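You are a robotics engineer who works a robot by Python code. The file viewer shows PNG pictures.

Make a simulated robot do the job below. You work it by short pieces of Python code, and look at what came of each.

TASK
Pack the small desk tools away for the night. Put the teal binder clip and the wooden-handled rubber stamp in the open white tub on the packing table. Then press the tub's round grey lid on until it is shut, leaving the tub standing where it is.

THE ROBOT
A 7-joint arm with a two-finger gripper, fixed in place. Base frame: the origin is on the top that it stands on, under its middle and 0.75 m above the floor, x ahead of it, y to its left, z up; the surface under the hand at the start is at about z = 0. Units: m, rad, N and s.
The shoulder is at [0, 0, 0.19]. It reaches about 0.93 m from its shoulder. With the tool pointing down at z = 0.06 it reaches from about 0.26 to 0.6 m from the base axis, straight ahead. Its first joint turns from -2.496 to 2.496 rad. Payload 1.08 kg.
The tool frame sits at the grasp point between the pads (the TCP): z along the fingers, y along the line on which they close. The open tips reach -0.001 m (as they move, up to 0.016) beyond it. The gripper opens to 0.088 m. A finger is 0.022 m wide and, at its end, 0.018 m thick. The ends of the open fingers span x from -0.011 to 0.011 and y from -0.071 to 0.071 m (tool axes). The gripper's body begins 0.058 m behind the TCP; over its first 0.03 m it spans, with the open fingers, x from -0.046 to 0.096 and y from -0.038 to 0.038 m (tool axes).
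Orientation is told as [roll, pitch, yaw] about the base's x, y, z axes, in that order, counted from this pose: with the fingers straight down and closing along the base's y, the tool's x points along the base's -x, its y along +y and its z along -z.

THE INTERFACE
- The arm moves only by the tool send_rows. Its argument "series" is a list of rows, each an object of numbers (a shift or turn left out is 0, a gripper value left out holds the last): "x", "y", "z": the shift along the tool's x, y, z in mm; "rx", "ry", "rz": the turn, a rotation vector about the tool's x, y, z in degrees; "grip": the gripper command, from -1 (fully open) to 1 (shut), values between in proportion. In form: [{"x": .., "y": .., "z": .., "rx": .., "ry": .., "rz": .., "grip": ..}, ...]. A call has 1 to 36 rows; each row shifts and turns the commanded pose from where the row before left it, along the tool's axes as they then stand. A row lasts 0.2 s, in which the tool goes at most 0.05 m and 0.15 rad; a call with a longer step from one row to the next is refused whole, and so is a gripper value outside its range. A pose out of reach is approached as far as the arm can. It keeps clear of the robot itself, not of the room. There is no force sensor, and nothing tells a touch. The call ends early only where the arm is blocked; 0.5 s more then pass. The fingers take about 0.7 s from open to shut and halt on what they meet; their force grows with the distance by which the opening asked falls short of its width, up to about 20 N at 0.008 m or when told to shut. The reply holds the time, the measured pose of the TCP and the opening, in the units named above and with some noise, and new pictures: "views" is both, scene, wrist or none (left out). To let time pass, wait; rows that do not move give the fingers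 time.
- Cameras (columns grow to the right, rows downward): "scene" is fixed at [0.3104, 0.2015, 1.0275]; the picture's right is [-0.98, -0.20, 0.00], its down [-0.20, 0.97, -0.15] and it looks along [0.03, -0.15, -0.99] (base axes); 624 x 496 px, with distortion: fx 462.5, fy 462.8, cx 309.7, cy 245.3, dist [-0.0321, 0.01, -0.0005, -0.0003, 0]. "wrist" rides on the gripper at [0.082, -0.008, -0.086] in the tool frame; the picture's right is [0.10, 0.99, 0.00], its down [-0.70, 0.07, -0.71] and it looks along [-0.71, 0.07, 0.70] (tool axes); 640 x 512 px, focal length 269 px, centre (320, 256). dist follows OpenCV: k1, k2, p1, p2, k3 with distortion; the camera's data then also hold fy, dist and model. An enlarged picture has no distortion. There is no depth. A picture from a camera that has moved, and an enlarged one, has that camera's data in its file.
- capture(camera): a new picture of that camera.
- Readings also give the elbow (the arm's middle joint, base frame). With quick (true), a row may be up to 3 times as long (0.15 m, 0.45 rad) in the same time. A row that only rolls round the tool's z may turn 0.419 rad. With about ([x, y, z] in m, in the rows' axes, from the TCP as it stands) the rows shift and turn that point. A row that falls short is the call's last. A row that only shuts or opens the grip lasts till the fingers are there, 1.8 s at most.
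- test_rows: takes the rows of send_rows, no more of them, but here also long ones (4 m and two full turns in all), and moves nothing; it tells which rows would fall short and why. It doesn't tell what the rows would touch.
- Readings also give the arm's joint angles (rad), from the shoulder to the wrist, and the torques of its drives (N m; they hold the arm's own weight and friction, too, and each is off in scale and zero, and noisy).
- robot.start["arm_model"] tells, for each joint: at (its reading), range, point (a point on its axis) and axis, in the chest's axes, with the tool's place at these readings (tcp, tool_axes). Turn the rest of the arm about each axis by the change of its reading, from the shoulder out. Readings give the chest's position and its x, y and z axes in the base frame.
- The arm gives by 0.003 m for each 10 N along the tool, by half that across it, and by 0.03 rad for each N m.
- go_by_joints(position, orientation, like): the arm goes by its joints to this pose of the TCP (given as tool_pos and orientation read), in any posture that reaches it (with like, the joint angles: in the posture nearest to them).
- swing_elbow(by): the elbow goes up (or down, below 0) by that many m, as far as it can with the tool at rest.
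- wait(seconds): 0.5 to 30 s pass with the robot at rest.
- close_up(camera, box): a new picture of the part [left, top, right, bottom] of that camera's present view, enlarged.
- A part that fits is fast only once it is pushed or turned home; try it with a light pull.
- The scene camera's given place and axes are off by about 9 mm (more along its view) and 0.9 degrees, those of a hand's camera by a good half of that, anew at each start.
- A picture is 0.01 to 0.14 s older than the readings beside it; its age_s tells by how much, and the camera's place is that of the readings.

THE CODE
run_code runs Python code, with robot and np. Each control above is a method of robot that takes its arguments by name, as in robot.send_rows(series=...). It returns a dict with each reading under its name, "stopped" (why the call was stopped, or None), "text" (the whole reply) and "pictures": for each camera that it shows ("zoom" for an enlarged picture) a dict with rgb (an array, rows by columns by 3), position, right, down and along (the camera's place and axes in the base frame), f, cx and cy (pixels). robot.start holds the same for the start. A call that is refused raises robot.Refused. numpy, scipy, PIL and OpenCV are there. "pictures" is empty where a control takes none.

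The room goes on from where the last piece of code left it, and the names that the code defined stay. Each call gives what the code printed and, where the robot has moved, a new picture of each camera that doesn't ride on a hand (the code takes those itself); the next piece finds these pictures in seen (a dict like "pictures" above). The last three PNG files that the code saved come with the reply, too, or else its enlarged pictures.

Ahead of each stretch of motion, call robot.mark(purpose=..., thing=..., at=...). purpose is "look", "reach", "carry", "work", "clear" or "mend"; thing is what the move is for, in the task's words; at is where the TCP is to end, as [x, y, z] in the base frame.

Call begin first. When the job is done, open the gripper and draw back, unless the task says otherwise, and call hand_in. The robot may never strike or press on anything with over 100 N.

Request:
begin()

```text
The code runs in /workdir/runs/start0.
time_s: 0.0
tool_pos: [0.3607, 0.1917, 0.3571]
orientation: [-0.001, 0.0, -0.002]
finger_gap: 0.088
joint angles: [-0.436, 0.133, -0.04, 0.316, 0.075, 0.494, 0.461]
joint torques: [0.03, -5.52, 0.25, -2.17, 0.02, 0.03, 0.01]
elbow: [0.1966, 0.1118, 0.6226]
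chest position: [0.0004, 0.0001, 0.2747]
chest axes: [[1.0, 0.0, 0.0], [0.0, 1.0, 0.0], [0.0, 0.0, 1.0]]
at 0 s; pictures: scene
```

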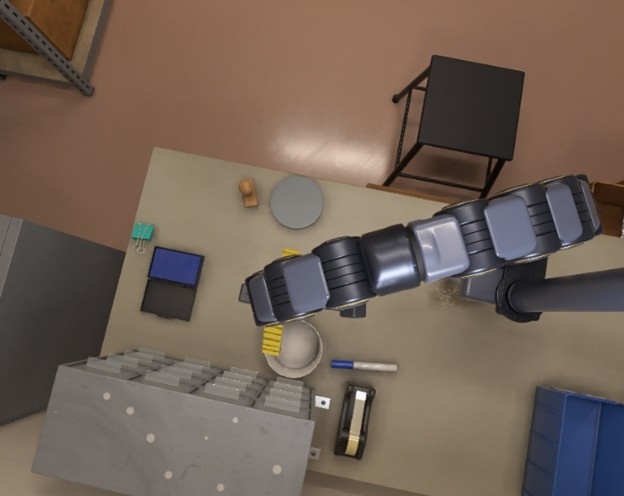

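```python
import numpy as np, cv2
from PIL import Image
print(robot.start.keys())
print(robot.start['text'])
print(robot.start['arm_model'])
s=robot.start['pictures']['scene']
print({k:v for k,v in s.items() if k!='rgb'})
w=robot.capture(camera='wrist')
print(w['text'])
p=w['pictures']['wrist']
print({k:v for k,v in p.items() if k!='rgb'})
Image.fromarray(p['rgb']).resize((1280,1024),Image.LANCZOS).save('w0.png')
Image.fromarray(s['rgb']).resize((1248,992),Image.LANCZOS).save('s0.png')
W0=p;S0=s
```

```text
dict_keys(['stopped', 'text', 'time_s', 'tool_pos', 'orientation', 'finger_gap', 'joint angles', 'joint torques', 'elbow', 'chest position', 'chest axes', 'pictures', 'arm_model'])
time_s: 0.0
tool_pos: [0.3607, 0.1917, 0.3571]
orientation: [-0.001, 0.0, -0.002]
finger_gap: 0.088
joint angles: [-0.436, 0.133, -0.04, 0.316, 0.075, 0.494, 0.461]
joint torques: [0.03, -5.52, 0.25, -2.17, 0.02, 0.03, 0.01]
elbow: [0.1966, 0.1118, 0.6226]
chest position: [0.0004, 0.0001, 0.2747]
chest axes: [[1.0, 0.0, 0.0], [0.0, 1.0, 0.0], [0.0, 0.0, 1.0]]
{'at': [-0.4372, 0.1323, -0.03997, 0.3159, 0.07435, 0.4934, 0.46147], 'range': [[-2.46091, 2.46091], [-0.41888, 0.64577], [-0.62832, 0.62832], [-0.29671, 0.64577], [-2.86234, 2.86234], [-0.68068, 0.68068], [-3.00197, 3.00197]], 'point': [[0.0, 0.0, -0.085], [0.02, 0.0093, 0.1097], [0.0583, 0.0297, 0.2131], [0.1976, 0.1113, 0.3481], [0.2476, 0.1362, 0.3431], [0.3611, 0.1926, 0.2579], [0.3611, 0.1927, 0.1979]], 'axis': [[0.0, 0.0, -1.0], [-1.2701, 2.7179, 0.0], [1.6711, 0.7809, -0.7731], [-1.8001, 3.5599, -0.2952], [0.8917, 0.4434, -0.0905], [-1.3357, 2.6862, 0.0003], [0.0001, 0.0002, -1.0]], 'slides': [False, False, False, False, False, False, False], 'tcp': [0.3611, 0.1927, 0.083], 'tool_axes': [[-1.0, 0.0, -0.0001], [0.0, 1.0, 0.0002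], [0.0001, 0.0002, -1.0]]}
{'position': array([0.3104, 0.2015, 1.0275]), 'right': array([-0.9789, -0.2042,  0.    ]), 'down': array([-0.2019,  0.9677, -0.1511]), 'along': array([ 0.0309, -0.148 , -0.9885]), 'f': 462.5, 'cx': 309.7, 'cy': 245.3, 'fy': 462.8, 'dist': array([-0.0321,  0.01  , -0.0005, -0.0003,  0.    ]), 'model': 'radial', 'age_s': 0.029}
taken
{'position': array([0.2802, 0.1842, 0.4441]), 'right': array([-1.030e-01,  9.947e-01,  9.000e-04]), 'down': array([0.7016, 0.072 , 0.709 ]), 'along': array([ 0.7051,  0.0737, -0.7052]), 'f': 268.7, 'cx': 320.0, 'cy': 256.0, 'age_s': 0.033}
at 0 s; pictures: w0.png, s0.png
```

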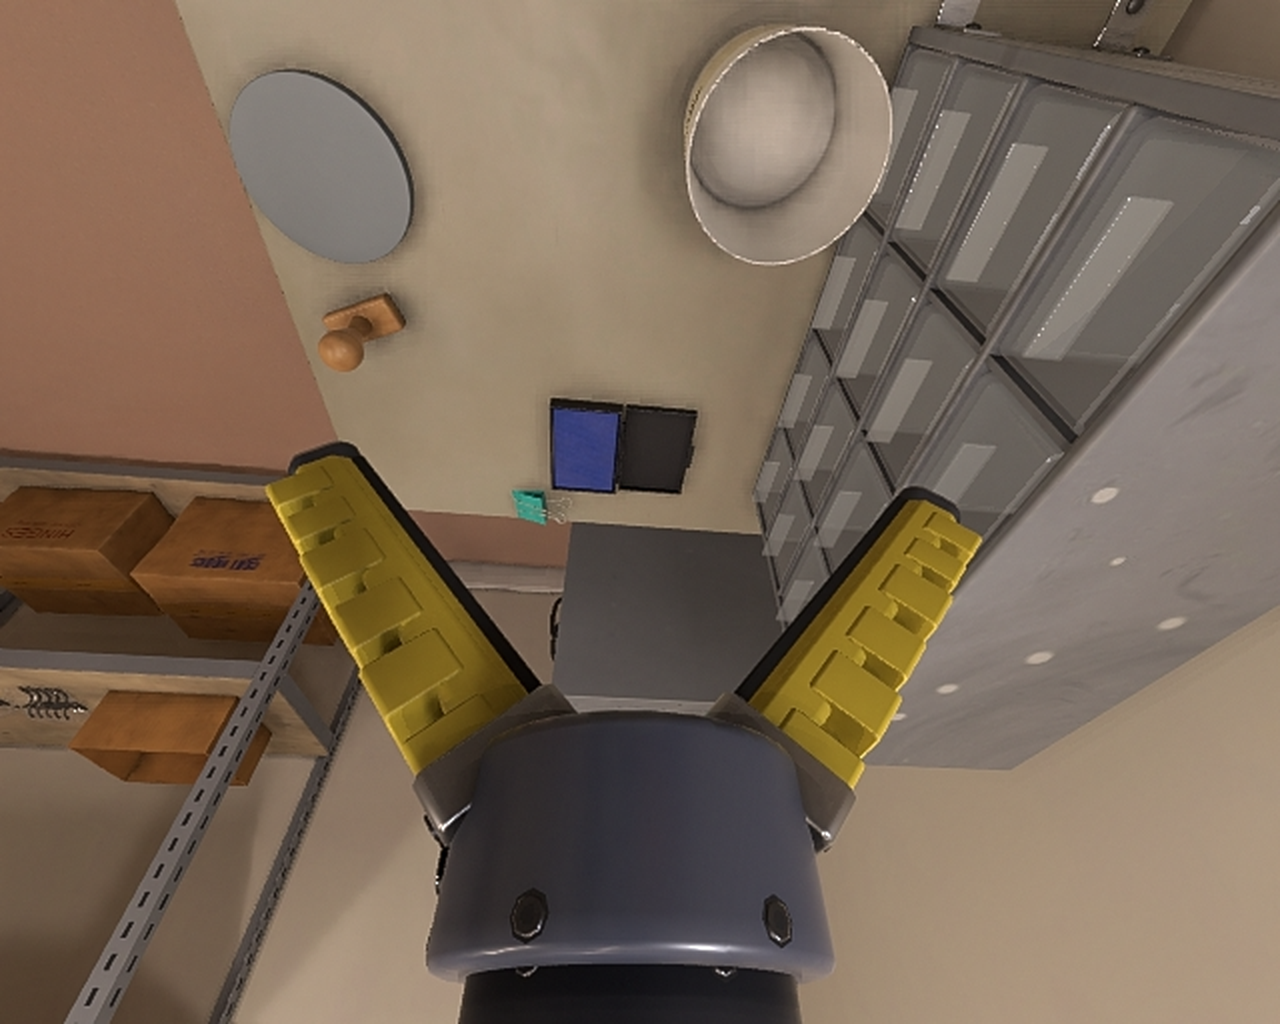

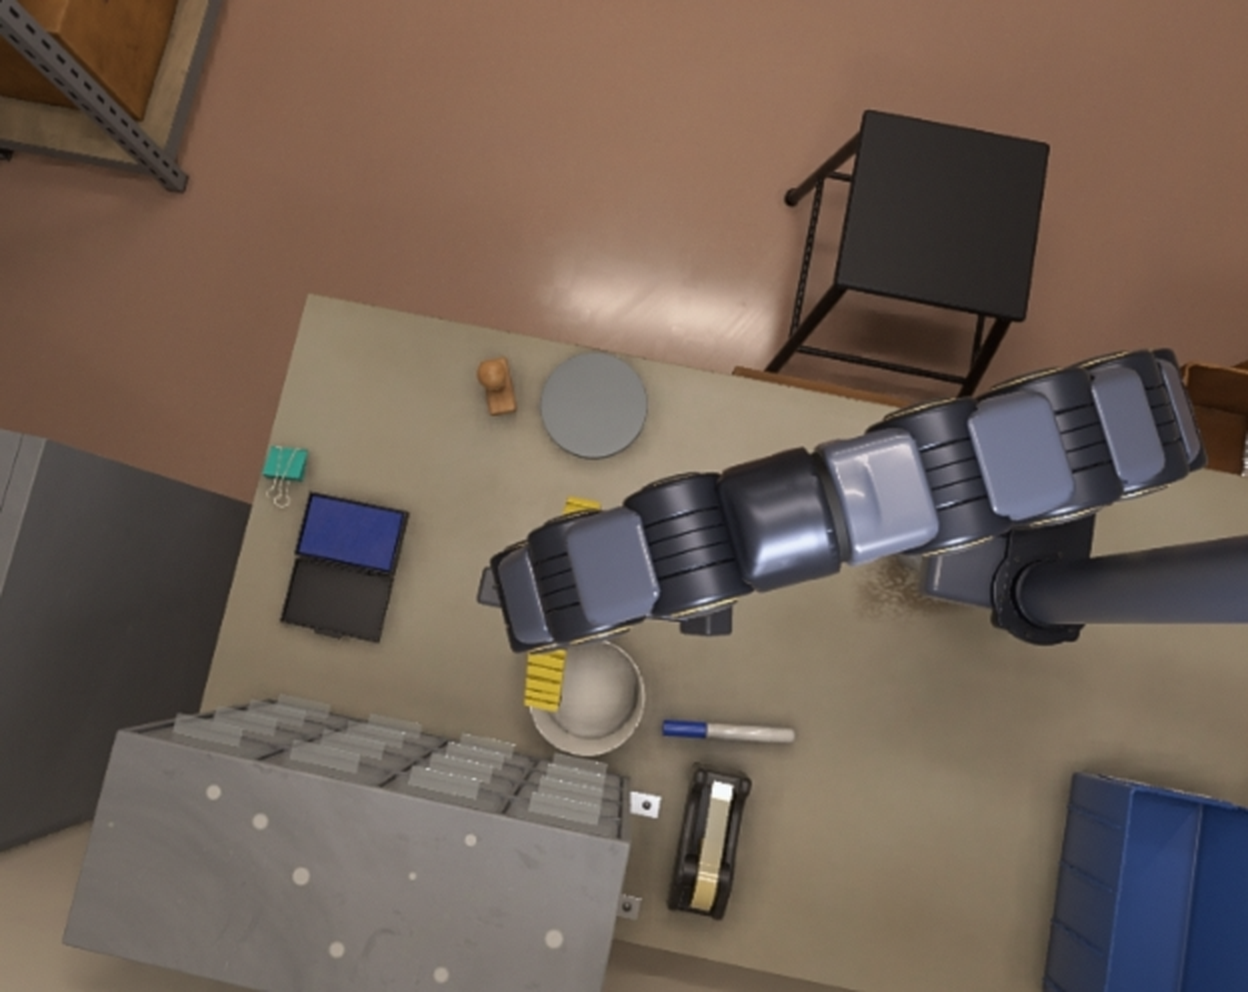

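```python
Z={}
def zoom(cam,box,name):
    r=robot.close_up(camera=cam,box=box)
    p=r['pictures']['zoom']; Z[name]=p
    Image.fromarray(p['rgb']).save(name+'.png')
    print(name,p['rgb'].shape,{k:v for k,v in p.items() if k!='rgb'})
    return p
zoom('scene',[228,156,338,244],'s_lid')
zoom('scene',[110,205,200,277],'s_clip')
zoom('scene',[240,305,350,393],'s_tub')
```

```text
s_lid (497, 624, 3) {'position': array([0.3104, 0.2015, 1.0275]), 'right': array([-0.9789, -0.2042,  0.    ]), 'down': array([-0.2019,  0.9677, -0.1511]), 'along': array([ 0.0309, -0.148 , -0.9885]), 'f': 2607.2, 'cx': 462.7, 'cy': 504.0, 'age_s': 0.029}
s_clip (497, 624, 3) {'position': array([0.3104, 0.2015, 1.0275]), 'right': array([-0.9789, -0.2042,  0.    ]), 'down': array([-0.2019,  0.9677, -0.1511]), 'along': array([ 0.0309, -0.148 , -0.9885]), 'f': 3171.3, 'cx': 1377.0, 'cy': 277.5, 'age_s': 0.029}
s_tub (497, 624, 3) {'position': array([0.3104, 0.2015, 1.0275]), 'right': array([-0.9789, -0.2042,  0.    ]), 'down': array([-0.2019,  0.9677, -0.1511]), 'along': array([ 0.0309, -0.148 , -0.9885]), 'f': 2595.0, 'cx': 394.5, 'cy': -335.3, 'age_s': 0.029}
at 0 s; pictures: s_lid.png, s_clip.png, s_tub.png
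```

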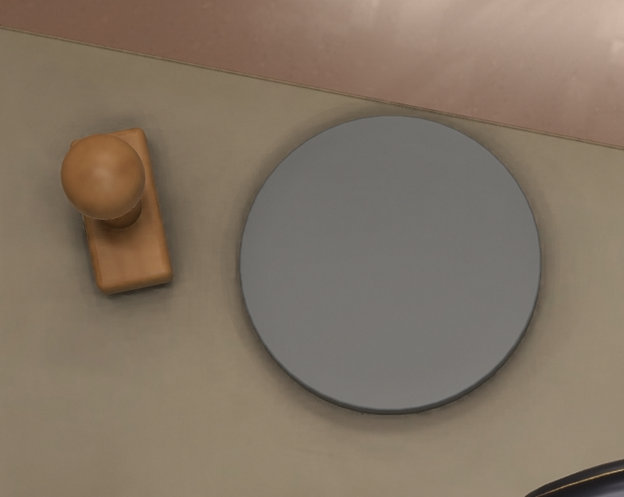

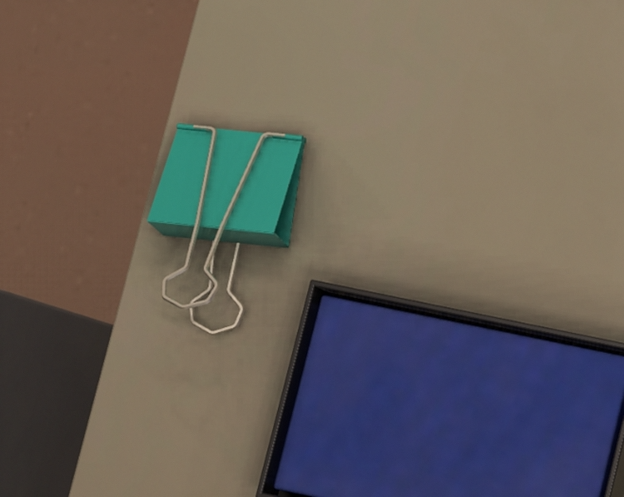

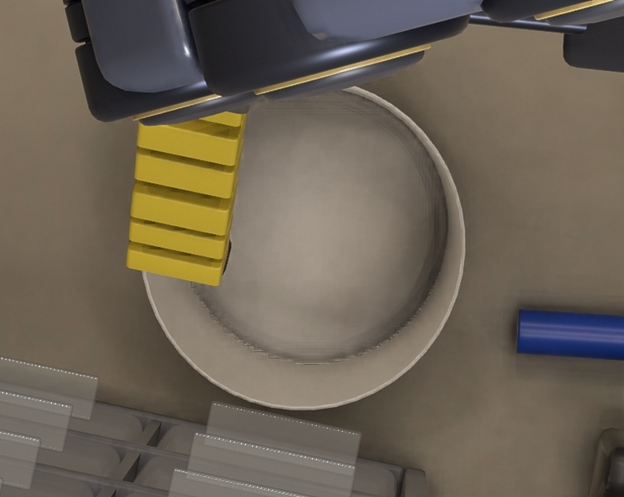

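```python
zoom('wrist',[90,20,250,148+40],'w_lid')
zoom('wrist',[225,215,315,287],'w_clip')
zoom('wrist',[315,0,495,144],'w_tub')
```

```text
w_lid (512, 640, 3) {'position': array([0.2802, 0.1842, 0.4441]), 'right': array([-1.030e-01,  9.947e-01,  9.000e-04]), 'down': array([0.7016, 0.072 , 0.709 ]), 'along': array([ 0.7051,  0.0737, -0.7052]), 'f': 819.0, 'cx': 777.1, 'cy': 719.2, 'age_s': 0.033}
w_clip (512, 640, 3) {'position': array([0.2802, 0.1842, 0.4441]), 'right': array([-1.030e-01,  9.947e-01,  9.000e-04]), 'down': array([0.7016, 0.072 , 0.709 ]), 'along': array([ 0.7051,  0.0737, -0.7052]), 'f': 1911.0, 'cx': 675.6, 'cy': 291.6, 'age_s': 0.033}
w_tub (512, 640, 3) {'position': array([0.2802, 0.1842, 0.4441]), 'right': array([-1.030e-01,  9.947e-01,  9.000e-04]), 'down': array([0.7016, 0.072 , 0.709 ]), 'along': array([ 0.7051,  0.0737, -0.7052]), 'f': 955.5, 'cx': 17.8, 'cy': 910.2, 'age_s': 0.033}
at 0 s; pictures: w_lid.png, w_clip.png, w_tub.png
```

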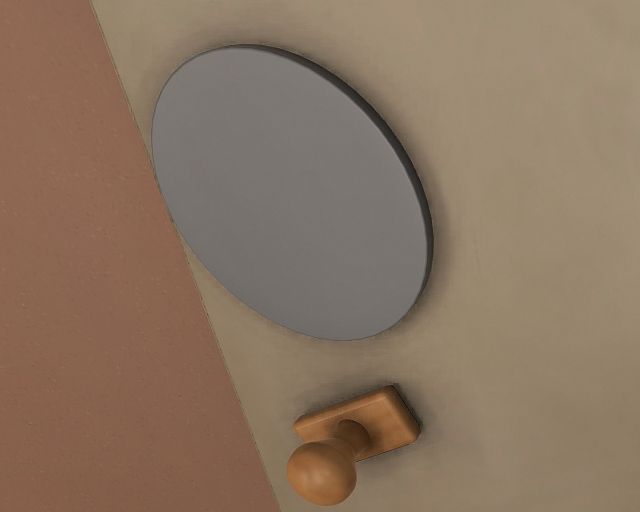

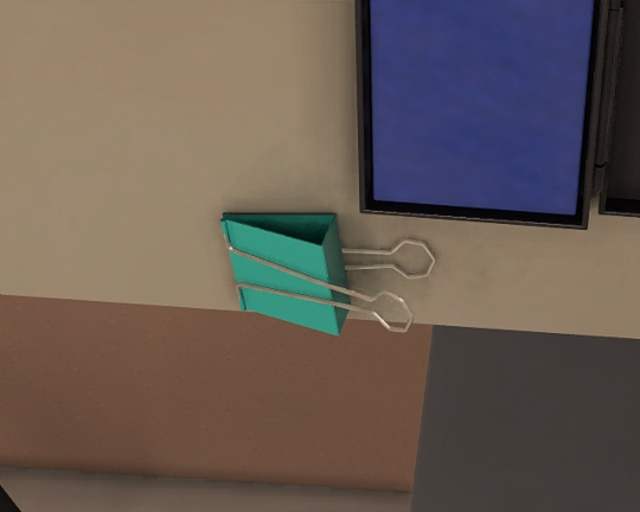

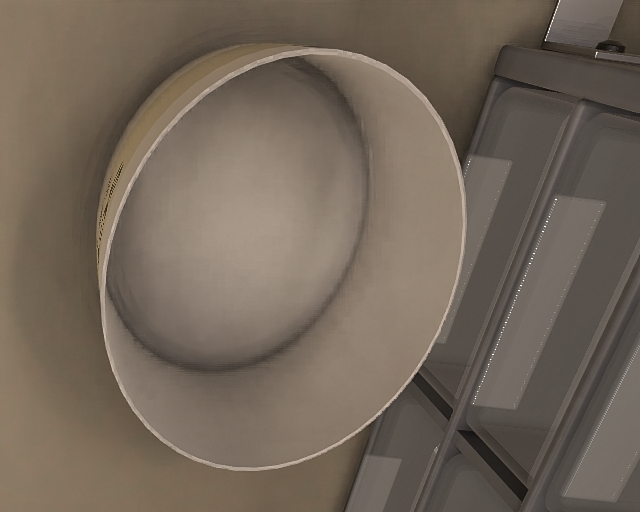

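```python
def ray(p,u,v):
    if 'dist' in p and p.get('dist') is not None:
        K=np.array([[p['f'],0,p['cx']],[0,p.get('fy',p['f']),p['cy']],[0,0,1]])
        x,y=cv2.undistortPoints(np.array([[[u,v]]],float),K,np.array(p['dist']))[0,0]
    else:
        x=(u-p['cx'])/p['f'];y=(v-p['cy'])/p['f']
    d=np.array(p['along'])+x*np.array(p['right'])+y*np.array(p['down'])
    return np.array(p['position']),d/np.linalg.norm(d)
def onz(p,u,v,z=0):
    o,d=ray(p,u,v); return o+d*(z-o[2])/d[2]
def tri(*obs):
    A=np.zeros((3,3));b=np.zeros(3);R=[]
    for p,u,v in obs:
        o,d=ray(p,u,v);M=np.eye(3)-np.outer(d,d);A+=M;b+=M@o;R.append((o,M))
    X=np.linalg.solve(A,b)
    return X,[round(float(np.linalg.norm(M@(X-o))),4) for o,M in R]
def proj(p,X):
    X=np.atleast_2d(X)-p['position']
    z=X@p['along'];x=X@p['right']/z;y=X@p['down']/z
    if p.get('dist') is not None:
        k1,k2,p1,p2,k3=p['dist'];r2=x*x+y*y;g=1+k1*r2+k2*r2*r2
        x,y=x*g+2*p1*x*y+p2*(r2+2*x*x),y*g+p1*(r2+2*y*y)+2*p2*x*y
    return np.c_[p['cx']+p['f']*x,p['cy']+p.get('fy',p['f'])*y]
np.set_printoptions(precision=4,suppress=True)
sl,sc,st,wl,wc,wt=[Z[k] for k in ['s_lid','s_clip','s_tub','w_lid','w_clip','w_tub']]
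print('lid scene',[onz(sl,*q,0.008) for q in [(241,262),(541,262),(391,116),(391,410)]])
print('lid wrist',[onz(wl,*q,0.008) for q in [(152,140),(240,45),(427,240),(340,340)]])
print('knob',tri((sl,103,177),(wl,321,472)))
print('stamp base s',[onz(sl,*q,0.012) for q in [(72,140),(142,128),(171,278),(101,291)]])
print('stamp base w',[onz(wl,*q,0.012) for q in [(293,423),(388,386),(418,430)]])
print('clip corners')
for a,b in [((304,137),(222,214)),((177,125),(241,310)),((275,233),(322,245)),((148,221),(338,334)),((289,246),(335,214)),((313,281),(361,212))]:
    print(tri((sc,*a),(wc,*b)),onz(sc,*a),onz(wc,*b))
print('edge s',[onz(sl,*q) for q in [(0,28),(624,149)]],[onz(S0,*q) for q in [(154,147),(101,354),(365,186)]])
print('edge w',[onz(wl,*q) for q in [(91,0),(280,512)]],[onz(wc,*q) for q in [(0,295),(640,338)]])
for z in [0.06,0.08,0.1]:
  print('tub',z,[onz(st,*q,z) for q in [(143,270),(465,245),(303,409),(350,87)]])
  print('tubw',z,[onz(wt,*q,z) for q in [(102,295),(466,220),(310,48),(245,470)]])
```

```text
lid scene [array([ 0.4494, -0.0291,  0.008 ]), array([ 0.3316, -0.0537,  0.008 ]), array([ 0.4031, -0.1008,  0.008 ]), array([0.3779, 0.0177, 0.008 ])]
lid wrist [array([ 0.3841, -0.0818,  0.008 ]), array([ 0.3462, -0.0315,  0.008 ]), array([0.412, 0.031, 0.008]), array([ 0.4638, -0.0227,  0.008 ])]
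knob (array([ 0.5061, -0.0326,  0.0595]), [0.0081, 0.0081])
stamp base s [array([ 0.5264, -0.0636,  0.012 ]), array([ 0.4999, -0.0742,  0.012 ]), array([ 0.4748, -0.0161,  0.012 ]), array([ 0.501 , -0.0052,  0.012 ])]
stamp base w [array([ 0.5102, -0.0584,  0.012 ]), array([ 0.4839, -0.0019,  0.012 ]), array([0.5073, 0.0089, 0.012 ])]
clip corners
(array([0.6969, 0.0803, 0.007 ]), [0.0055, 0.0055]) [0.6987 0.0741 0.    ] [0.7043 0.0842 0.    ]
(array([0.7377, 0.0847, 0.009 ]), [0.005, 0.005]) [0.7408 0.0787 0.    ] [0.7476 0.0877 0.    ]
(array([0.6913, 0.1141, 0.0236]), [0.0049, 0.0049]) [0.6999 0.1071 0.    ] [0.7147 0.1153 0.    ]
(array([0.7332, 0.1181, 0.0211]), [0.0045, 0.0045]) [0.7418 0.1118 0.    ] [0.756  0.1195 0.    ]
(array([0.691 , 0.1162, 0.0099]), [0.005, 0.005]) [0.6943 0.1104 0.    ] [0.7006 0.1198 0.    ]
(array([0.6746, 0.1266, 0.0256]), [0.0046, 0.0046]) [0.6836 0.12   0.    ] [0.6989 0.128  0.    ]
edge s [array([ 0.5686, -0.1069,  0.    ]), array([ 0.3081, -0.1089,  0.    ])] [array([ 0.7455, -0.1051,  0.    ]), array([0.7399, 0.3761, 0.    ]), array([ 0.2464, -0.1129,  0.    ])]
edge w [array([ 0.3388, -0.0908,  0.    ]), array([ 0.5763, -0.0909,  0.    ])] [array([0.7486, 0.009 , 0.    ]), array([ 0.7476,  0.2209, -0.    ])]
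tub 0.06 [array([0.3848, 0.2937, 0.06  ]), array([0.2717, 0.261 , 0.06  ]), array([0.3174, 0.3297, 0.06  ]), array([0.3246, 0.2139, 0.06  ])]
tubw 0.06 [array([0.361 , 0.2222, 0.06  ]), array([0.3275, 0.3383, 0.06  ]), array([0.2918, 0.2736, 0.06  ]), array([0.4133, 0.2874, 0.06  ])]
tub 0.08 [array([0.3832, 0.2918, 0.08  ]), array([0.2725, 0.2598, 0.08  ]), array([0.3173, 0.3271, 0.08  ]), array([0.3243, 0.2136, 0.08  ])]
tubw 0.08 [array([0.3568, 0.2202, 0.08  ]), array([0.3251, 0.3303, 0.08  ]), array([0.2912, 0.2689, 0.08  ]), array([0.4063, 0.282 , 0.08  ])]
tub 0.1 [array([0.3817, 0.2898, 0.1   ]), array([0.2733, 0.2585, 0.1   ]), array([0.3171, 0.3244, 0.1   ]), array([0.324 , 0.2134, 0.1   ])]
tubw 0.1 [array([0.3526, 0.2183, 0.1   ]), array([0.3226, 0.3223, 0.1   ]), array([0.2906, 0.2643, 0.1   ]), array([0.3994, 0.2766, 0.1   ])]
at 0 s; pictures: none, as the robot has not moved
```

```python
from scipy.spatial.transform import Rotation as Ro, Slerp
R0=np.diag([-1.,1,-1])
def Rof(rpy): return Ro.from_euler('xyz',rpy).as_matrix()@R0
def Rd(r,p,y): return Rof(np.radians([r,p,y]))
def rpyof(R): return Ro.from_matrix(R@R0).as_euler('xyz')
def Rzy(z,y):
    z=np.array(z,float);z/=np.linalg.norm(z);y=np.array(y,float);y-=z*(y@z);y/=np.linalg.norm(y)
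    return np.c_[np.cross(y,z),y,z]
def row(p0,Ra,p1,Rb,g=None):
    d=Ra.T@(np.array(p1)-np.array(p0))*1000
    rv=np.degrees(Ro.from_matrix(Ra.T@Rb).as_rotvec())
    r=dict(x=float(d[0]),y=float(d[1]),z=float(d[2]),rx=float(rv[0]),ry=float(rv[1]),rz=float(rv[2]))
    if g is not None: r['grip']=float(g)
    return r
cur=[np.array(robot.start['tool_pos']),Rof(robot.start['orientation'])]
def test(*poses,verbose=True):
    rows=[];p,R=cur
    for q,S in poses:
        rows.append(row(p,R,q,S));p,R=np.array(q),S
    r=robot.test_rows(series=rows)
    if verbose: print(r['text'])
    return r
for pitch in [0,-15,-25,-30,-35,-45]:
    print('pitch',pitch)
    r=test(([0.70,0.1,0.10],Rd(0,pitch,0)),([0.718,0.1,0.015],Rd(0,pitch,0)))
print(r)
```

```text
pitch 0
would fall short: row 1, 2 (row 1: the arm can't take that pose from this posture; short by 0.143 m and 0.0 rad; no clear posture reaches the last pose from here)
pitch -15
would fall short: row 1, 2 (row 1: the arm can't take that pose from this posture; short by 0.08 m and 0.052 rad; no clear posture reaches the last pose from here; it does with the tool turned by [0.0, -0.524, 0.0] rad about the base axes)
pitch -25
would fall short: row 1, 2 (row 1: the arm can't take that pose from this posture; short by 0.028 m and 0.035 rad; no clear posture reaches the last pose from here; it does with the tool turned by [0.332, -0.367, 0.157] rad about the base axes)
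pitch -30
would fall short: row 2 (row 2: the arm can't take that pose from this posture; short by 0.086 m and 0.0 rad; no clear posture reaches the last pose from here; it does with the tool turned by [0.0, -0.262, 0.0] rad about the base axes)
pitch -35
would fall short: row 2 (row 2: the arm can't take that pose from this posture; short by 0.037 m and 0.0 rad; no clear posture reaches the last pose from here; it does with the tool turned by [0.157, -0.192, 0.105] rad about the base axes)
pitch -45
every row is in reach
{'stopped': None, 'text': 'every row is in reach', 'every row is in reach': '', 'pictures': {}}
at 0 s; pictures: scene
```

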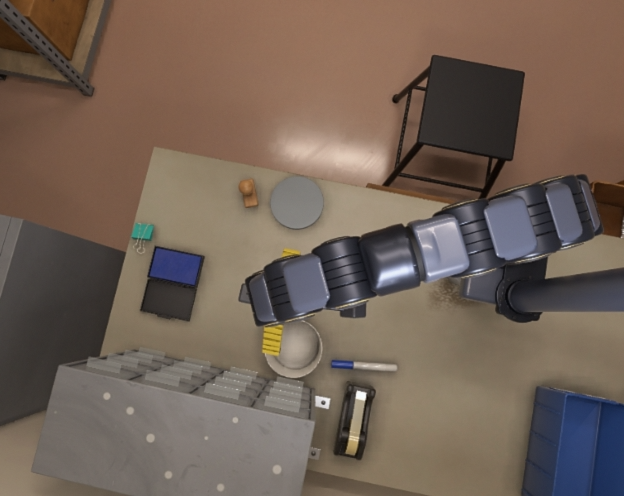

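```python
def intool(p,u,v,x,pose):
    o,d=ray(p,u,v);P,R=pose
    o=R.T@(o-P);d=R.T@d
    return o+d*(x-o[0])/d[0]
for q in [(355,450),(540,690),(345,443),(290,462),(267,486),(415,772),(900,495),(735,695),(958,510),(981,535),(863,775)]:
    print(q,intool(W0,q[0]/2,q[1]/2,0.011,cur))
zoom('wrist',[120,205,290,375],'w_fl')
zoom('scene',[122,215,172,258],'s_clip2')
zoom('wrist',[248,235,293,271],'w_clip2')
```

```text
(355, 450) [ 0.011  -0.0548 -0.0064]
(540, 690) [ 0.011  -0.0139 -0.0528]
(345, 443) [ 0.011  -0.0573 -0.0046]
(290, 462) [ 0.011  -0.0645 -0.0112]
(267, 486) [ 0.011  -0.0655 -0.0178]
(415, 772) [ 0.011  -0.0272 -0.0638]
(900, 495) [ 0.011   0.0532 -0.0071]
(735, 695) [ 0.011   0.013  -0.0522]
(958, 510) [ 0.011   0.0643 -0.0103]
(981, 535) [ 0.011   0.0661 -0.017 ]
(863, 775) [ 0.011   0.0285 -0.0623]
w_fl (512, 640, 3) {'position': array([0.2802, 0.1842, 0.4441]), 'right': array([-0.103 ,  0.9947,  0.0009]), 'down': array([0.7016, 0.072 , 0.709 ]), 'along': array([ 0.7051,  0.0737, -0.7052]), 'f': 809.4, 'cx': 666.4, 'cy': 153.6, 'age_s': 0.033}
s_clip2 (497, 624, 3) {'position': array([0.3104, 0.2015, 1.0275]), 'right': array([-0.9789, -0.2042,  0.    ]), 'down': array([-0.2019,  0.9677, -0.1511]), 'along': array([ 0.0309, -0.148 , -0.9885]), 'f': 5324.8, 'cx': 2192.0, 'cy': 349.5, 'age_s': 0.029}
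w_clip2 (512, 640, 3) {'position': array([0.2802, 0.1842, 0.4441]), 'right': array([-0.103 ,  0.9947,  0.0009]), 'down': array([0.7016, 0.072 , 0.709 ]), 'along': array([ 0.7051,  0.0737, -0.7052]), 'f': 3822.0, 'cx': 1024.0, 'cy': 298.7, 'age_s': 0.033}
at 0 s; pictures: w_fl.png, s_clip2.png, w_clip2.png
```

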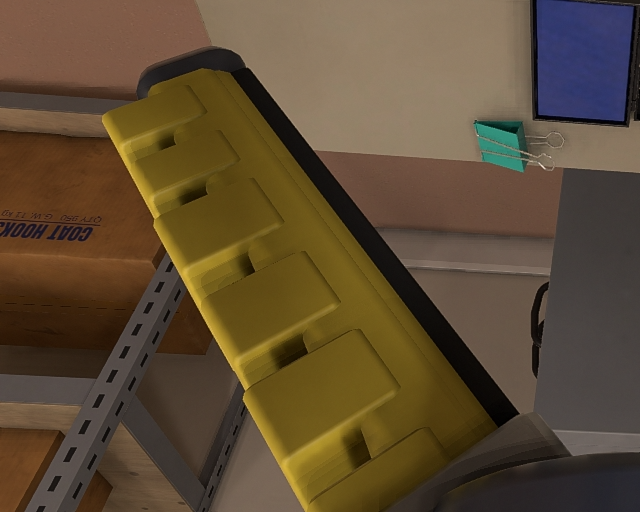

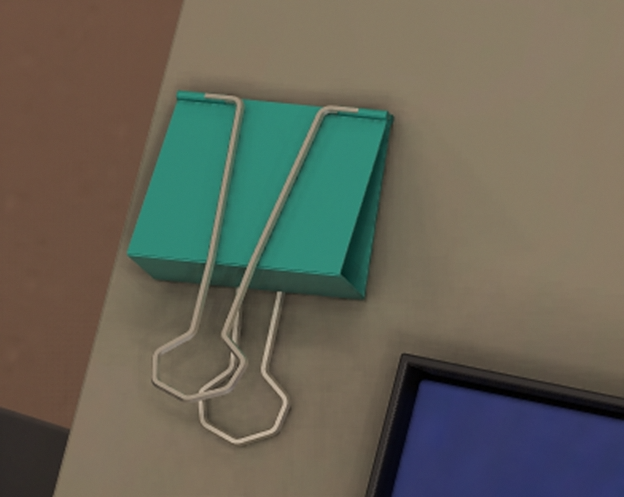

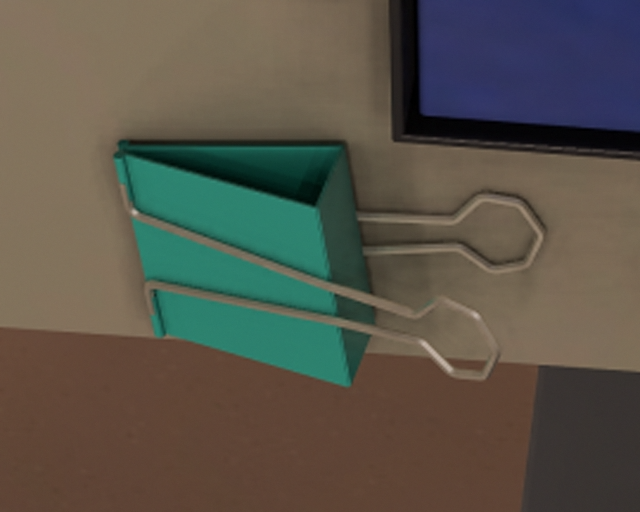

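```python
zoom('scene',[20,330,340,496],'s_cab')
zoom('wrist',[360,0,640,330],'w_cab')
zoom('scene',[225,230,385,340],'s_hand')
```

```text
s_cab (497, 624, 3) {'position': array([0.3104, 0.2015, 1.0275]), 'right': array([-0.9789, -0.2042,  0.    ]), 'down': array([-0.2019,  0.9677, -0.1511]), 'along': array([ 0.0309, -0.148 , -0.9885]), 'f': 886.6, 'cx': 565.2, 'cy': 0.4, 'age_s': 0.029}
w_cab (512, 640, 3) {'position': array([0.2802, 0.1842, 0.4441]), 'right': array([-0.103 ,  0.9947,  0.0009]), 'down': array([0.7016, 0.072 , 0.709 ]), 'along': array([ 0.7051,  0.0737, -0.7052]), 'f': 416.9, 'cx': 143.5, 'cy': 397.2, 'age_s': 0.033}
s_hand (497, 624, 3) {'position': array([0.3104, 0.2015, 1.0275]), 'right': array([-0.9789, -0.2042,  0.    ]), 'down': array([-0.2019,  0.9677, -0.1511]), 'along': array([ 0.0309, -0.148 , -0.9885]), 'f': 1799.7, 'cx': 330.1, 'cy': 93.3, 'age_s': 0.029}
at 0 s; pictures: s_cab.png, w_cab.png, s_hand.png
```

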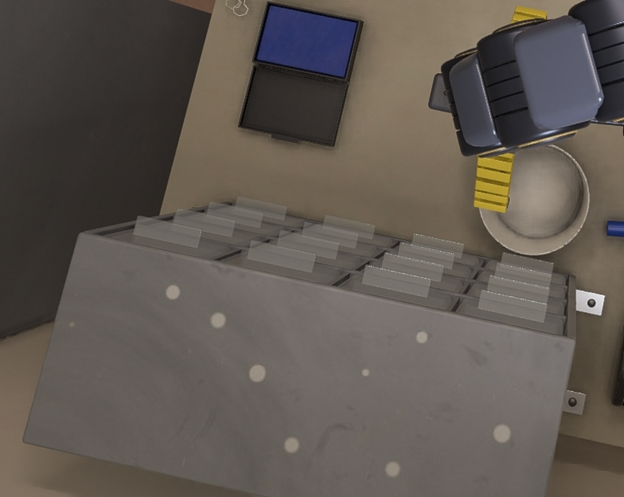

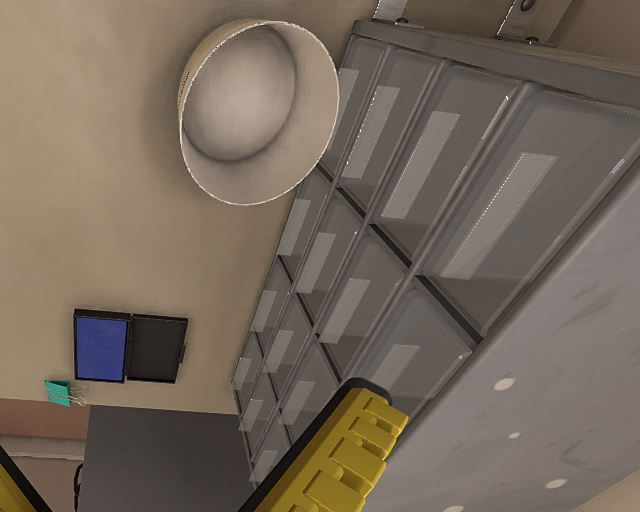

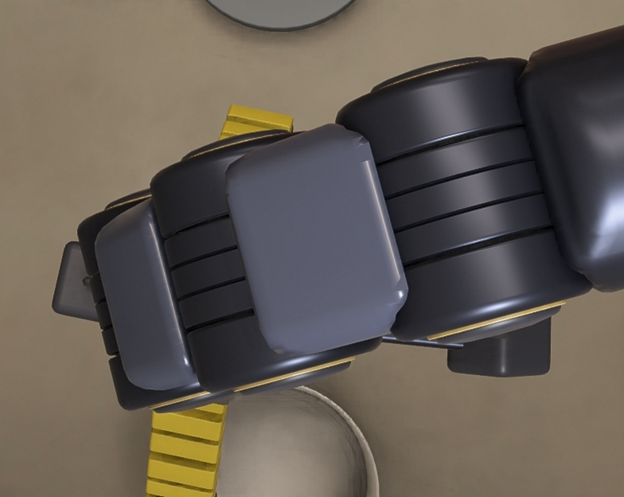

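```python
sb,wb=Z['s_cab'],Z['w_cab']
print('cab bottom near',onz(sb,574,277),onz(wb,356,21),onz(wb,235,400),onz(sb,237,199))
print('cab top near',[onz(sb,573,338,z) for z in (0.25,0.3,0.35)],[onz(sb,79,233,z) for z in (0.25,0.3,0.35)])
print('spots',tri((sb,421,338),(wb,503,385)),tri((sb,365,373),(wb,513,436)))
print('handle top row',tri((sb,545,322),(wb,520,153)),tri((sb,479,309),(wb,441,276)))
print('screw',tri((sb,572,402),(wb,527,5)))
def edgefit(p,c,z,r,col,w=6,n=120,rng=(0,360)):
    pass
def ok(*poses):
    t=test(*poses,verbose=False)['text']
    return t
# lid pinch poses
for az in [90,75,60,45,30]:
  for sgn in [1,-1]:
    a=np.radians(az);zt=[np.cos(a),np.sin(a),0]
    R=Rzy(zt,[0,0,sgn])
    print(az,sgn,ok(([0.40,-0.15,0.15],R),([0.40,-0.13,0.005],R)))
```

```text
cab bottom near [0.2689 0.3522 0.    ] [0.2866 0.3546 0.    ] [0.716  0.3697 0.    ] [0.6602 0.3466 0.    ]
cab top near [array([0.2698, 0.364 , 0.25  ]), array([0.2724, 0.3536, 0.3   ]), array([0.275 , 0.3431, 0.35  ])] [array([0.6997, 0.3662, 0.25  ]), array([0.6746, 0.3557, 0.3   ]), array([0.6496, 0.3451, 0.35  ])]
spots (array([0.3946, 0.3745, 0.2987]), [0.0064, 0.0064]) (array([0.4313, 0.4092, 0.2976]), [0.0063, 0.0063])
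handle top row (array([0.3058, 0.3539, 0.2446]), [0.0109, 0.0109]) (array([0.361 , 0.3506, 0.2533]), [0.0109, 0.0109])
screw (array([0.2545, 0.4797, 0.006 ]), [0.0099, 0.0099])
90 1 would fall short: row 1, 2 (row 1: joint 6 at its end (1 is at the shoulder); short by 0.018 m and 0.07 rad; no clear posture reaches the last pose from here; it does with the tool turned by [-0.262, 0.0, 0.0] rad about the base axes)
90 -1 would fall short: row 1, 2 (row 1: joint 6 at its end (1 is at the shoulder); short by 0.271 m and 2.112 rad; no clear posture reaches the last pose from here; it does with the tool turned by [-0.192, 0.0, -0.192] rad about the base axes)
75 1 would fall short: row 2 (row 2: joint 2, 6 at its end (1 is at the shoulder); short by 0.009 m and 0.0 rad; no clear posture reaches the last pose from here; it does with the tool turned by [-0.244, 0.07, 0.0] rad about the base axes)
75 -1 would fall short: row 1, 2 (row 1: joint 4 at its end (1 is at the shoulder); short by 0.261 m and 1.92 rad; no clear posture reaches the last pose from here; it does with the tool turned by [0.0, 0.0, -0.262] rad about the base axes)
60 1 every row is in reach
60 -1 would fall short: row 1, 2 (row 1: joint 4 at its end (1 is at the shoulder); short by 0.255 m and 1.763 rad; another posture of the arm reaches the last pose)
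45 1 every row is in reach
45 -1 would fall short: row 1, 2 (row 1: joint 4 at its end (1 is at the shoulder); short by 0.249 m and 1.606 rad; another posture of the arm reaches the last pose)
30 1 every row is in reach
30 -1 would fall short: row 1, 2 (row 1: joint 4 at its end (1 is at the shoulder); short by 0.239 m and 1.431 rad; another posture of the arm reaches the last pose)
at 0 s; pictures: scene
```

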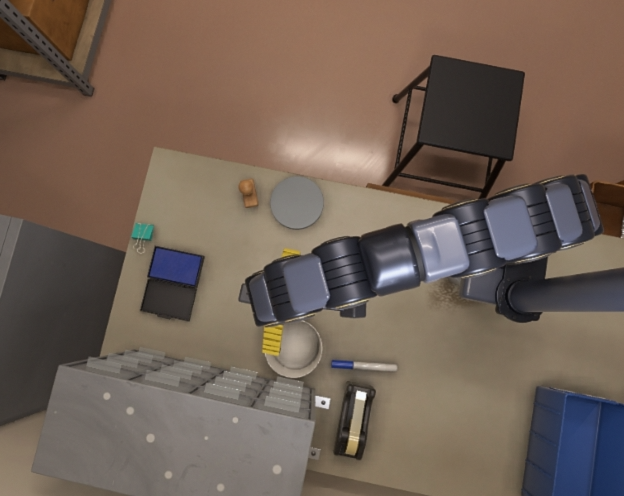

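```python
def Rlev(az,dip=0,sgn=1):
    a=np.radians(az);d=np.radians(dip)
    return Rzy([np.cos(a)*np.cos(d),np.sin(a)*np.cos(d),-np.sin(d)],[0,0,sgn])
def Rtilt(az,th,camup=True):
    a=np.radians(az);t=np.radians(th)
    z=[np.cos(a)*np.sin(t),np.sin(a)*np.sin(t),-np.cos(t)]
    y=np.array([-np.sin(a),np.cos(a),0])*(-1 if camup else 1)
    return Rzy(z,y)
tubc=np.array([0.335,0.275,0.09])
for az in [30,45,60,75,90,105,120]:
    a=np.radians(az);u=np.array([np.cos(a),np.sin(a),0])
    print(az,ok(([0.40,-0.15,0.15],Rlev(60)),([0.40,-0.11,0.005],Rlev(60)),([0.40,-0.1,0.15],Rlev(60)),(tubc-0.075*u+[0,0,0.05],Rlev(az)),(tubc-0.075*u,Rlev(az))))
for th in [36,38,40,42,45]:
  for mid in [90,-90]:
    print(th,mid,ok(([0.5,0.1,0.2],Rd(0,0,mid)),([0.62,0.08,0.12],Rtilt(20,th)),([0.697,0.10,0.018],Rtilt(20,th))))
```

```text
30 would fall short: row 4, 5 (row 4: joint 4 at its end (1 is at the shoulder); short by 0.179 m and 0.262 rad; another posture of the arm reaches the last pose)
45 would fall short: row 4, 5 (row 4: joint 4 at its end (1 is at the shoulder); short by 0.123 m and 0.087 rad; another posture of the arm reaches the last pose)
60 would fall short: row 4 (row 4: joint 4 at its end (1 is at the shoulder); short by 0.028 m and 0.0 rad; another posture of the arm reaches the last pose)
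75 every row is in reach
90 every row is in reach
105 every row is in reach
120 every row is in reach
36 90 would fall short: row 2, 3 (row 2: joint 3, 7 at its end (1 is at the shoulder); short by 0.009 m and 0.14 rad; another posture of the arm reaches the last pose)
36 -90 every row is in reach
38 90 would fall short: row 2, 3 (row 2: joint 3, 7 at its end (1 is at the shoulder); short by 0.01 m and 0.157 rad; another posture of the arm reaches the last pose)
38 -90 every row is in reach
40 90 would fall short: row 2, 3 (row 2: joint 7 at its end (1 is at the shoulder); short by 0.019 m and 0.279 rad; another posture of the arm reaches the last pose)
40 -90 every row is in reach
42 90 would fall short: row 2, 3 (row 2: joint 7 at its end (1 is at the shoulder); short by 0.018 m and 0.262 rad; another posture of the arm reaches the last pose)
42 -90 every row is in reach
45 90 would fall short: row 2, 3 (row 2: joint 7 at its end (1 is at the shoulder); short by 0.016 m and 0.227 rad; another posture of the arm reaches the last pose)
45 -90 every row is in reach
at 0 s; pictures: scene
```

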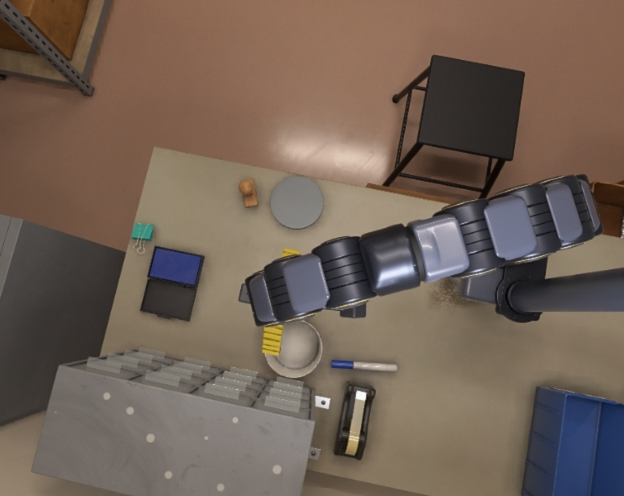

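```python
from scipy.interpolate import CubicSpline, PchipInterpolator
from scipy.spatial.transform import RotationSpline
G=[-1.0]
def g_of(gap): return float(np.clip(1-2*gap/0.088,-1,1))
def plan(wps,v=0.04,w=0.13,ease=True,grips=None,nmin=1):
    """wps: list of (p,R); smooth path from the commanded pose; grips: list of (fraction,value)"""
    P=np.array([cur[0]]+[np.array(q[0],float) for q in wps]);Rs=Ro.from_matrix(np.array([cur[1]]+[q[1] for q in wps]))
    seg=[max(np.linalg.norm(P[i+1]-P[i])/v,(Rs[i].inv()*Rs[i+1]).magnitude()/w,1e-3) for i in range(len(P)-1)]
    t=np.r_[0,np.cumsum(seg)]
    if len(P)>2:
        fp=PchipInterpolator(t,P)
        rv=[np.zeros(3)]
        fr=Slerp(t,Rs)
    else:
        fp=lambda s:P[0]+np.outer(np.atleast_1d(s)/t[-1],P[1]-P[0]);fr=Slerp(t,Rs)
    ss=np.linspace(0,t[-1],600);PP=fp(ss);RR=fr(ss)
    c=np.r_[0,np.cumsum(np.maximum(np.linalg.norm(np.diff(PP,axis=0),axis=1)/v,(RR[:-1].inv()*RR[1:]).magnitude()/w))]
    L=c[-1]
    if ease and L>2.5:
        n=int(np.ceil(L-1.9))
        prof=np.r_[0.35,0.7,np.ones(max(n,0)),0.6,0.25]
    else:
        prof=np.ones(max(int(np.ceil(L)),nmin))
    u=np.cumsum(prof)/prof.sum()
    sk=np.minimum(np.interp(u*L,c,ss),t[-1])
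    poses=[(p,r) for p,r in zip(fp(sk),fr(sk).as_matrix())]
    if grips:
        xs=[0]+[g[0] for g in grips];ys=[G[0]]+[g[1] for g in grips]
        gs=np.interp(u,xs,ys)
    else: gs=[None]*len(poses)
    return [(p,R,g) for (p,R),g in zip(poses,gs)]
def rows_of(pl):
    rows=[];p,R=cur
    for q,S,g in pl:
        rows.append(row(p,R,q,S,g));p,R=q,S
    return rows
def check(pl):
    rows=rows_of(pl);print(len(rows),'rows:',robot.test_rows(series=rows[:36])['text'])
LOG=[];PICS=[]
def run(pl,views='wrist',name=None):
    global last
    rows=rows_of(pl)
    assert len(rows)<=36
    r=robot.send_rows(series=rows,views=views) if views else robot.send_rows(series=rows)
    cur[0],cur[1]=np.array(pl[-1][0]),np.array(pl[-1][1])
    for q in pl:
        if q[2] is not None:G[0]=q[2]
    last=r;LOG.append(r)
    mp=np.array(r['tool_pos']);mR=Rof(r['orientation'])
    print('stopped:',r['stopped'],'t',r['time_s'],'pos',mp,'err mm',np.round((mp-cur[0])*1000,1),'rot err deg',np.round(np.degrees(Ro.from_matrix(mR@cur[1].T).as_rotvec()),2),'gap',r['finger_gap'])
    print('  q',r['joint angles'],'tau',r['joint torques'])
    if 'wrist' in r['pictures']:
        p=r['pictures']['wrist'];p['pose']=(mp,mR)
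        if name:
            Z[name]=p;Image.fromarray(p['rgb']).resize((1280,1024),Image.LANCZOS).save(name+'.png')
    return r
W0['pose']=(cur[0].copy(),cur[1].copy());Z['w0']=W0
for k in ['w_lid','w_clip','w_tub','w_clip2','w_cab','w_fl']: Z[k]['pose']=W0['pose']
def zoom(cam,box,name):
    r=robot.close_up(camera=cam,box=box)
    p=r['pictures']['zoom']; Z[name]=p
    if cam=='wrist': p['pose']=(np.array(last['tool_pos']),Rof(last['orientation']))
    Image.fromarray(p['rgb']).save(name+'.png')
    return p
pl=plan([([0.47,0.01,0.22],Rd(0,0,20)),([0.498,-0.026,0.135],Rd(0,0,25))],grips=[(0.2,-1),(0.8,g_of(0.058))])
check(pl)
robot.mark(purpose='reach',thing='wooden-handled rubber stamp',at=[0.498,-0.026,0.06])
r=run(pl,name='w1')
```

```text
11 rows: every row is in reach
stopped: None t 2.7 pos [ 0.5001 -0.0248  0.1353] err mm [2.1 1.2 0.3] rot err deg [ 0.2  -0.03  0.32] gap 0.0601
  q [-0.178, 0.326, 0.192, 0.278, -0.241, 0.344, -0.461] tau [0.22, -7.46, -1.82, -1.85, -0.14, 0.0, 0.07]
at 3 s; pictures: scene, w1.png
```

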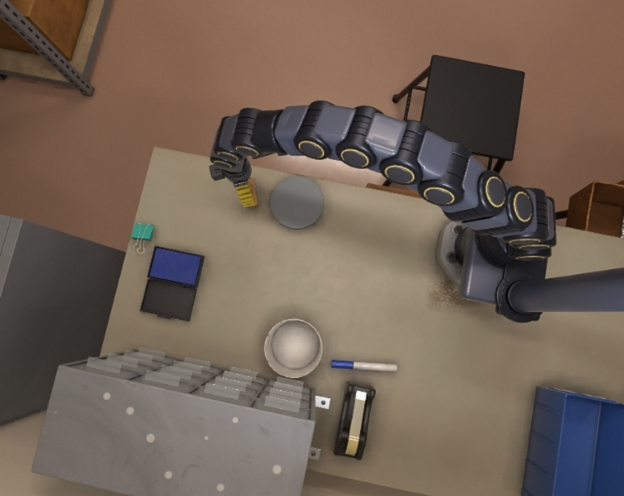

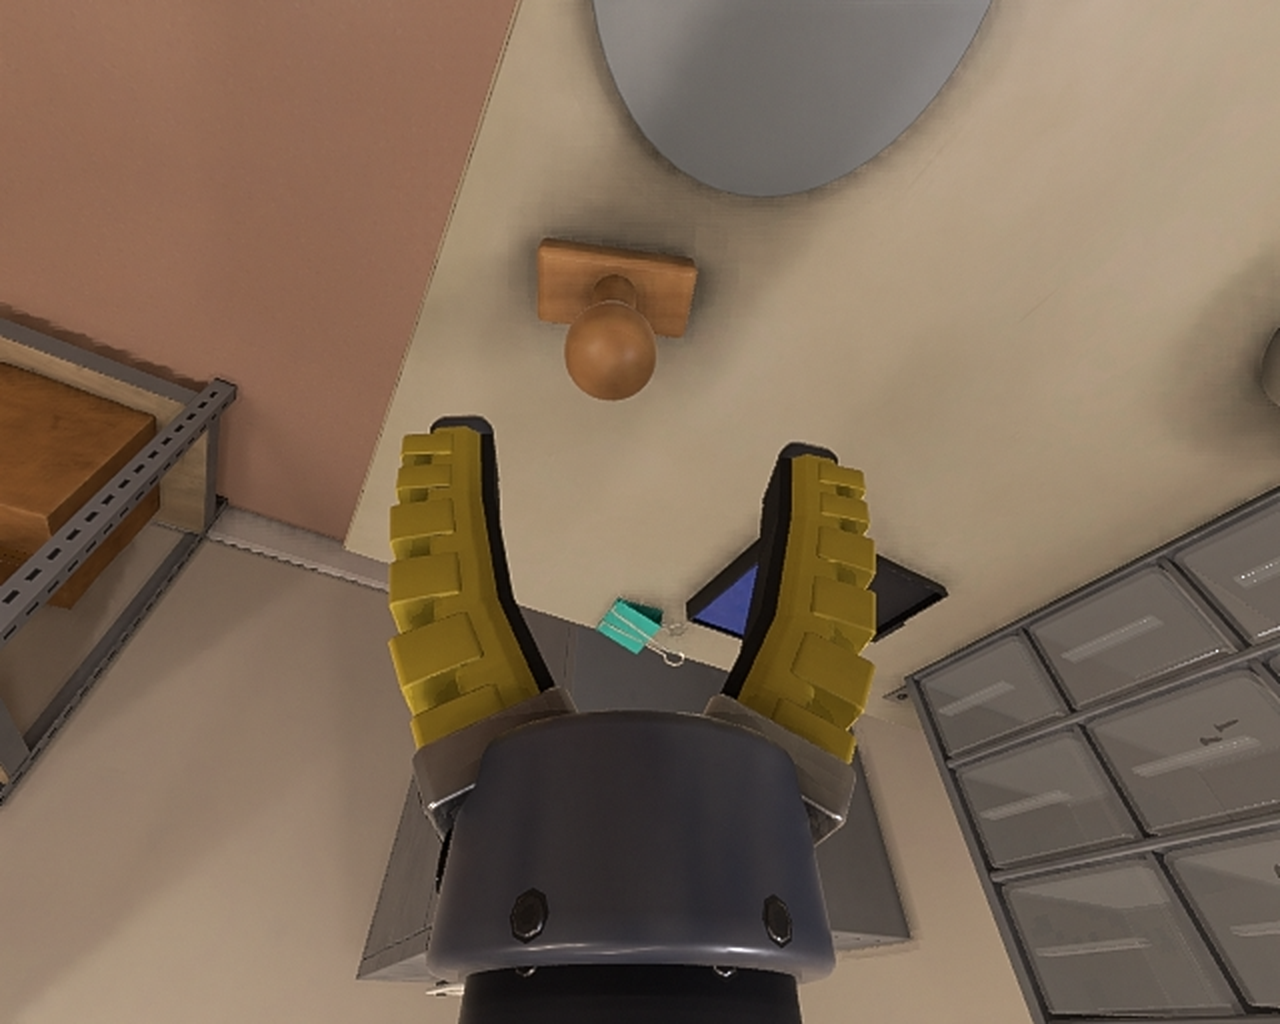

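```python
W1=Z['w1']
for q in [(493,432),(485,418),(437,418),(432,430),(402,436),(500,540),(512,595),(553,686),(390,565),(388,648),(793,455),(786,445),(833,450),(864,470),(785,570),(770,620),(740,693),(875,600)]:
    print(q,intool(W1,q[0]/2,q[1]/2,0.011,W1['pose']))
zoom('wrist',[250,105,375,205],'w1_stamp')
zoom('wrist',[280,270,380,350],'w1_clip')
zoom('scene',[243,305,343,385],'s_tub2')
```

```text
(493, 432) [ 0.011  -0.0308  0.0031]
(485, 418) [ 0.011  -0.0334  0.0076]
(437, 418) [ 0.011  -0.043   0.0063]
(432, 430) [ 0.011  -0.0429  0.0021]
(402, 436) [ 0.011  -0.048  -0.0006]
(500, 540) [ 0.011  -0.0241 -0.0262]
(512, 595) [ 0.011  -0.0203 -0.0373]
(553, 686) [ 0.011  -0.0123 -0.0519]
(390, 565) [ 0.011 -0.04  -0.033]
(388, 648) [ 0.011  -0.0356 -0.0475]
(793, 455) [0.011  0.0328 0.0036]
(786, 445) [0.011  0.0319 0.0069]
(833, 450) [0.011  0.0425 0.0065]
(864, 470) [0.011  0.0477 0.0004]
(785, 570) [ 0.011   0.0247 -0.0287]
(770, 620) [ 0.011   0.0203 -0.0391]
(740, 693) [ 0.011   0.0138 -0.0516]
(875, 600) [ 0.011   0.0391 -0.0339]
at 3 s; pictures: w1_stamp.png, w1_clip.png, s_tub2.png
```

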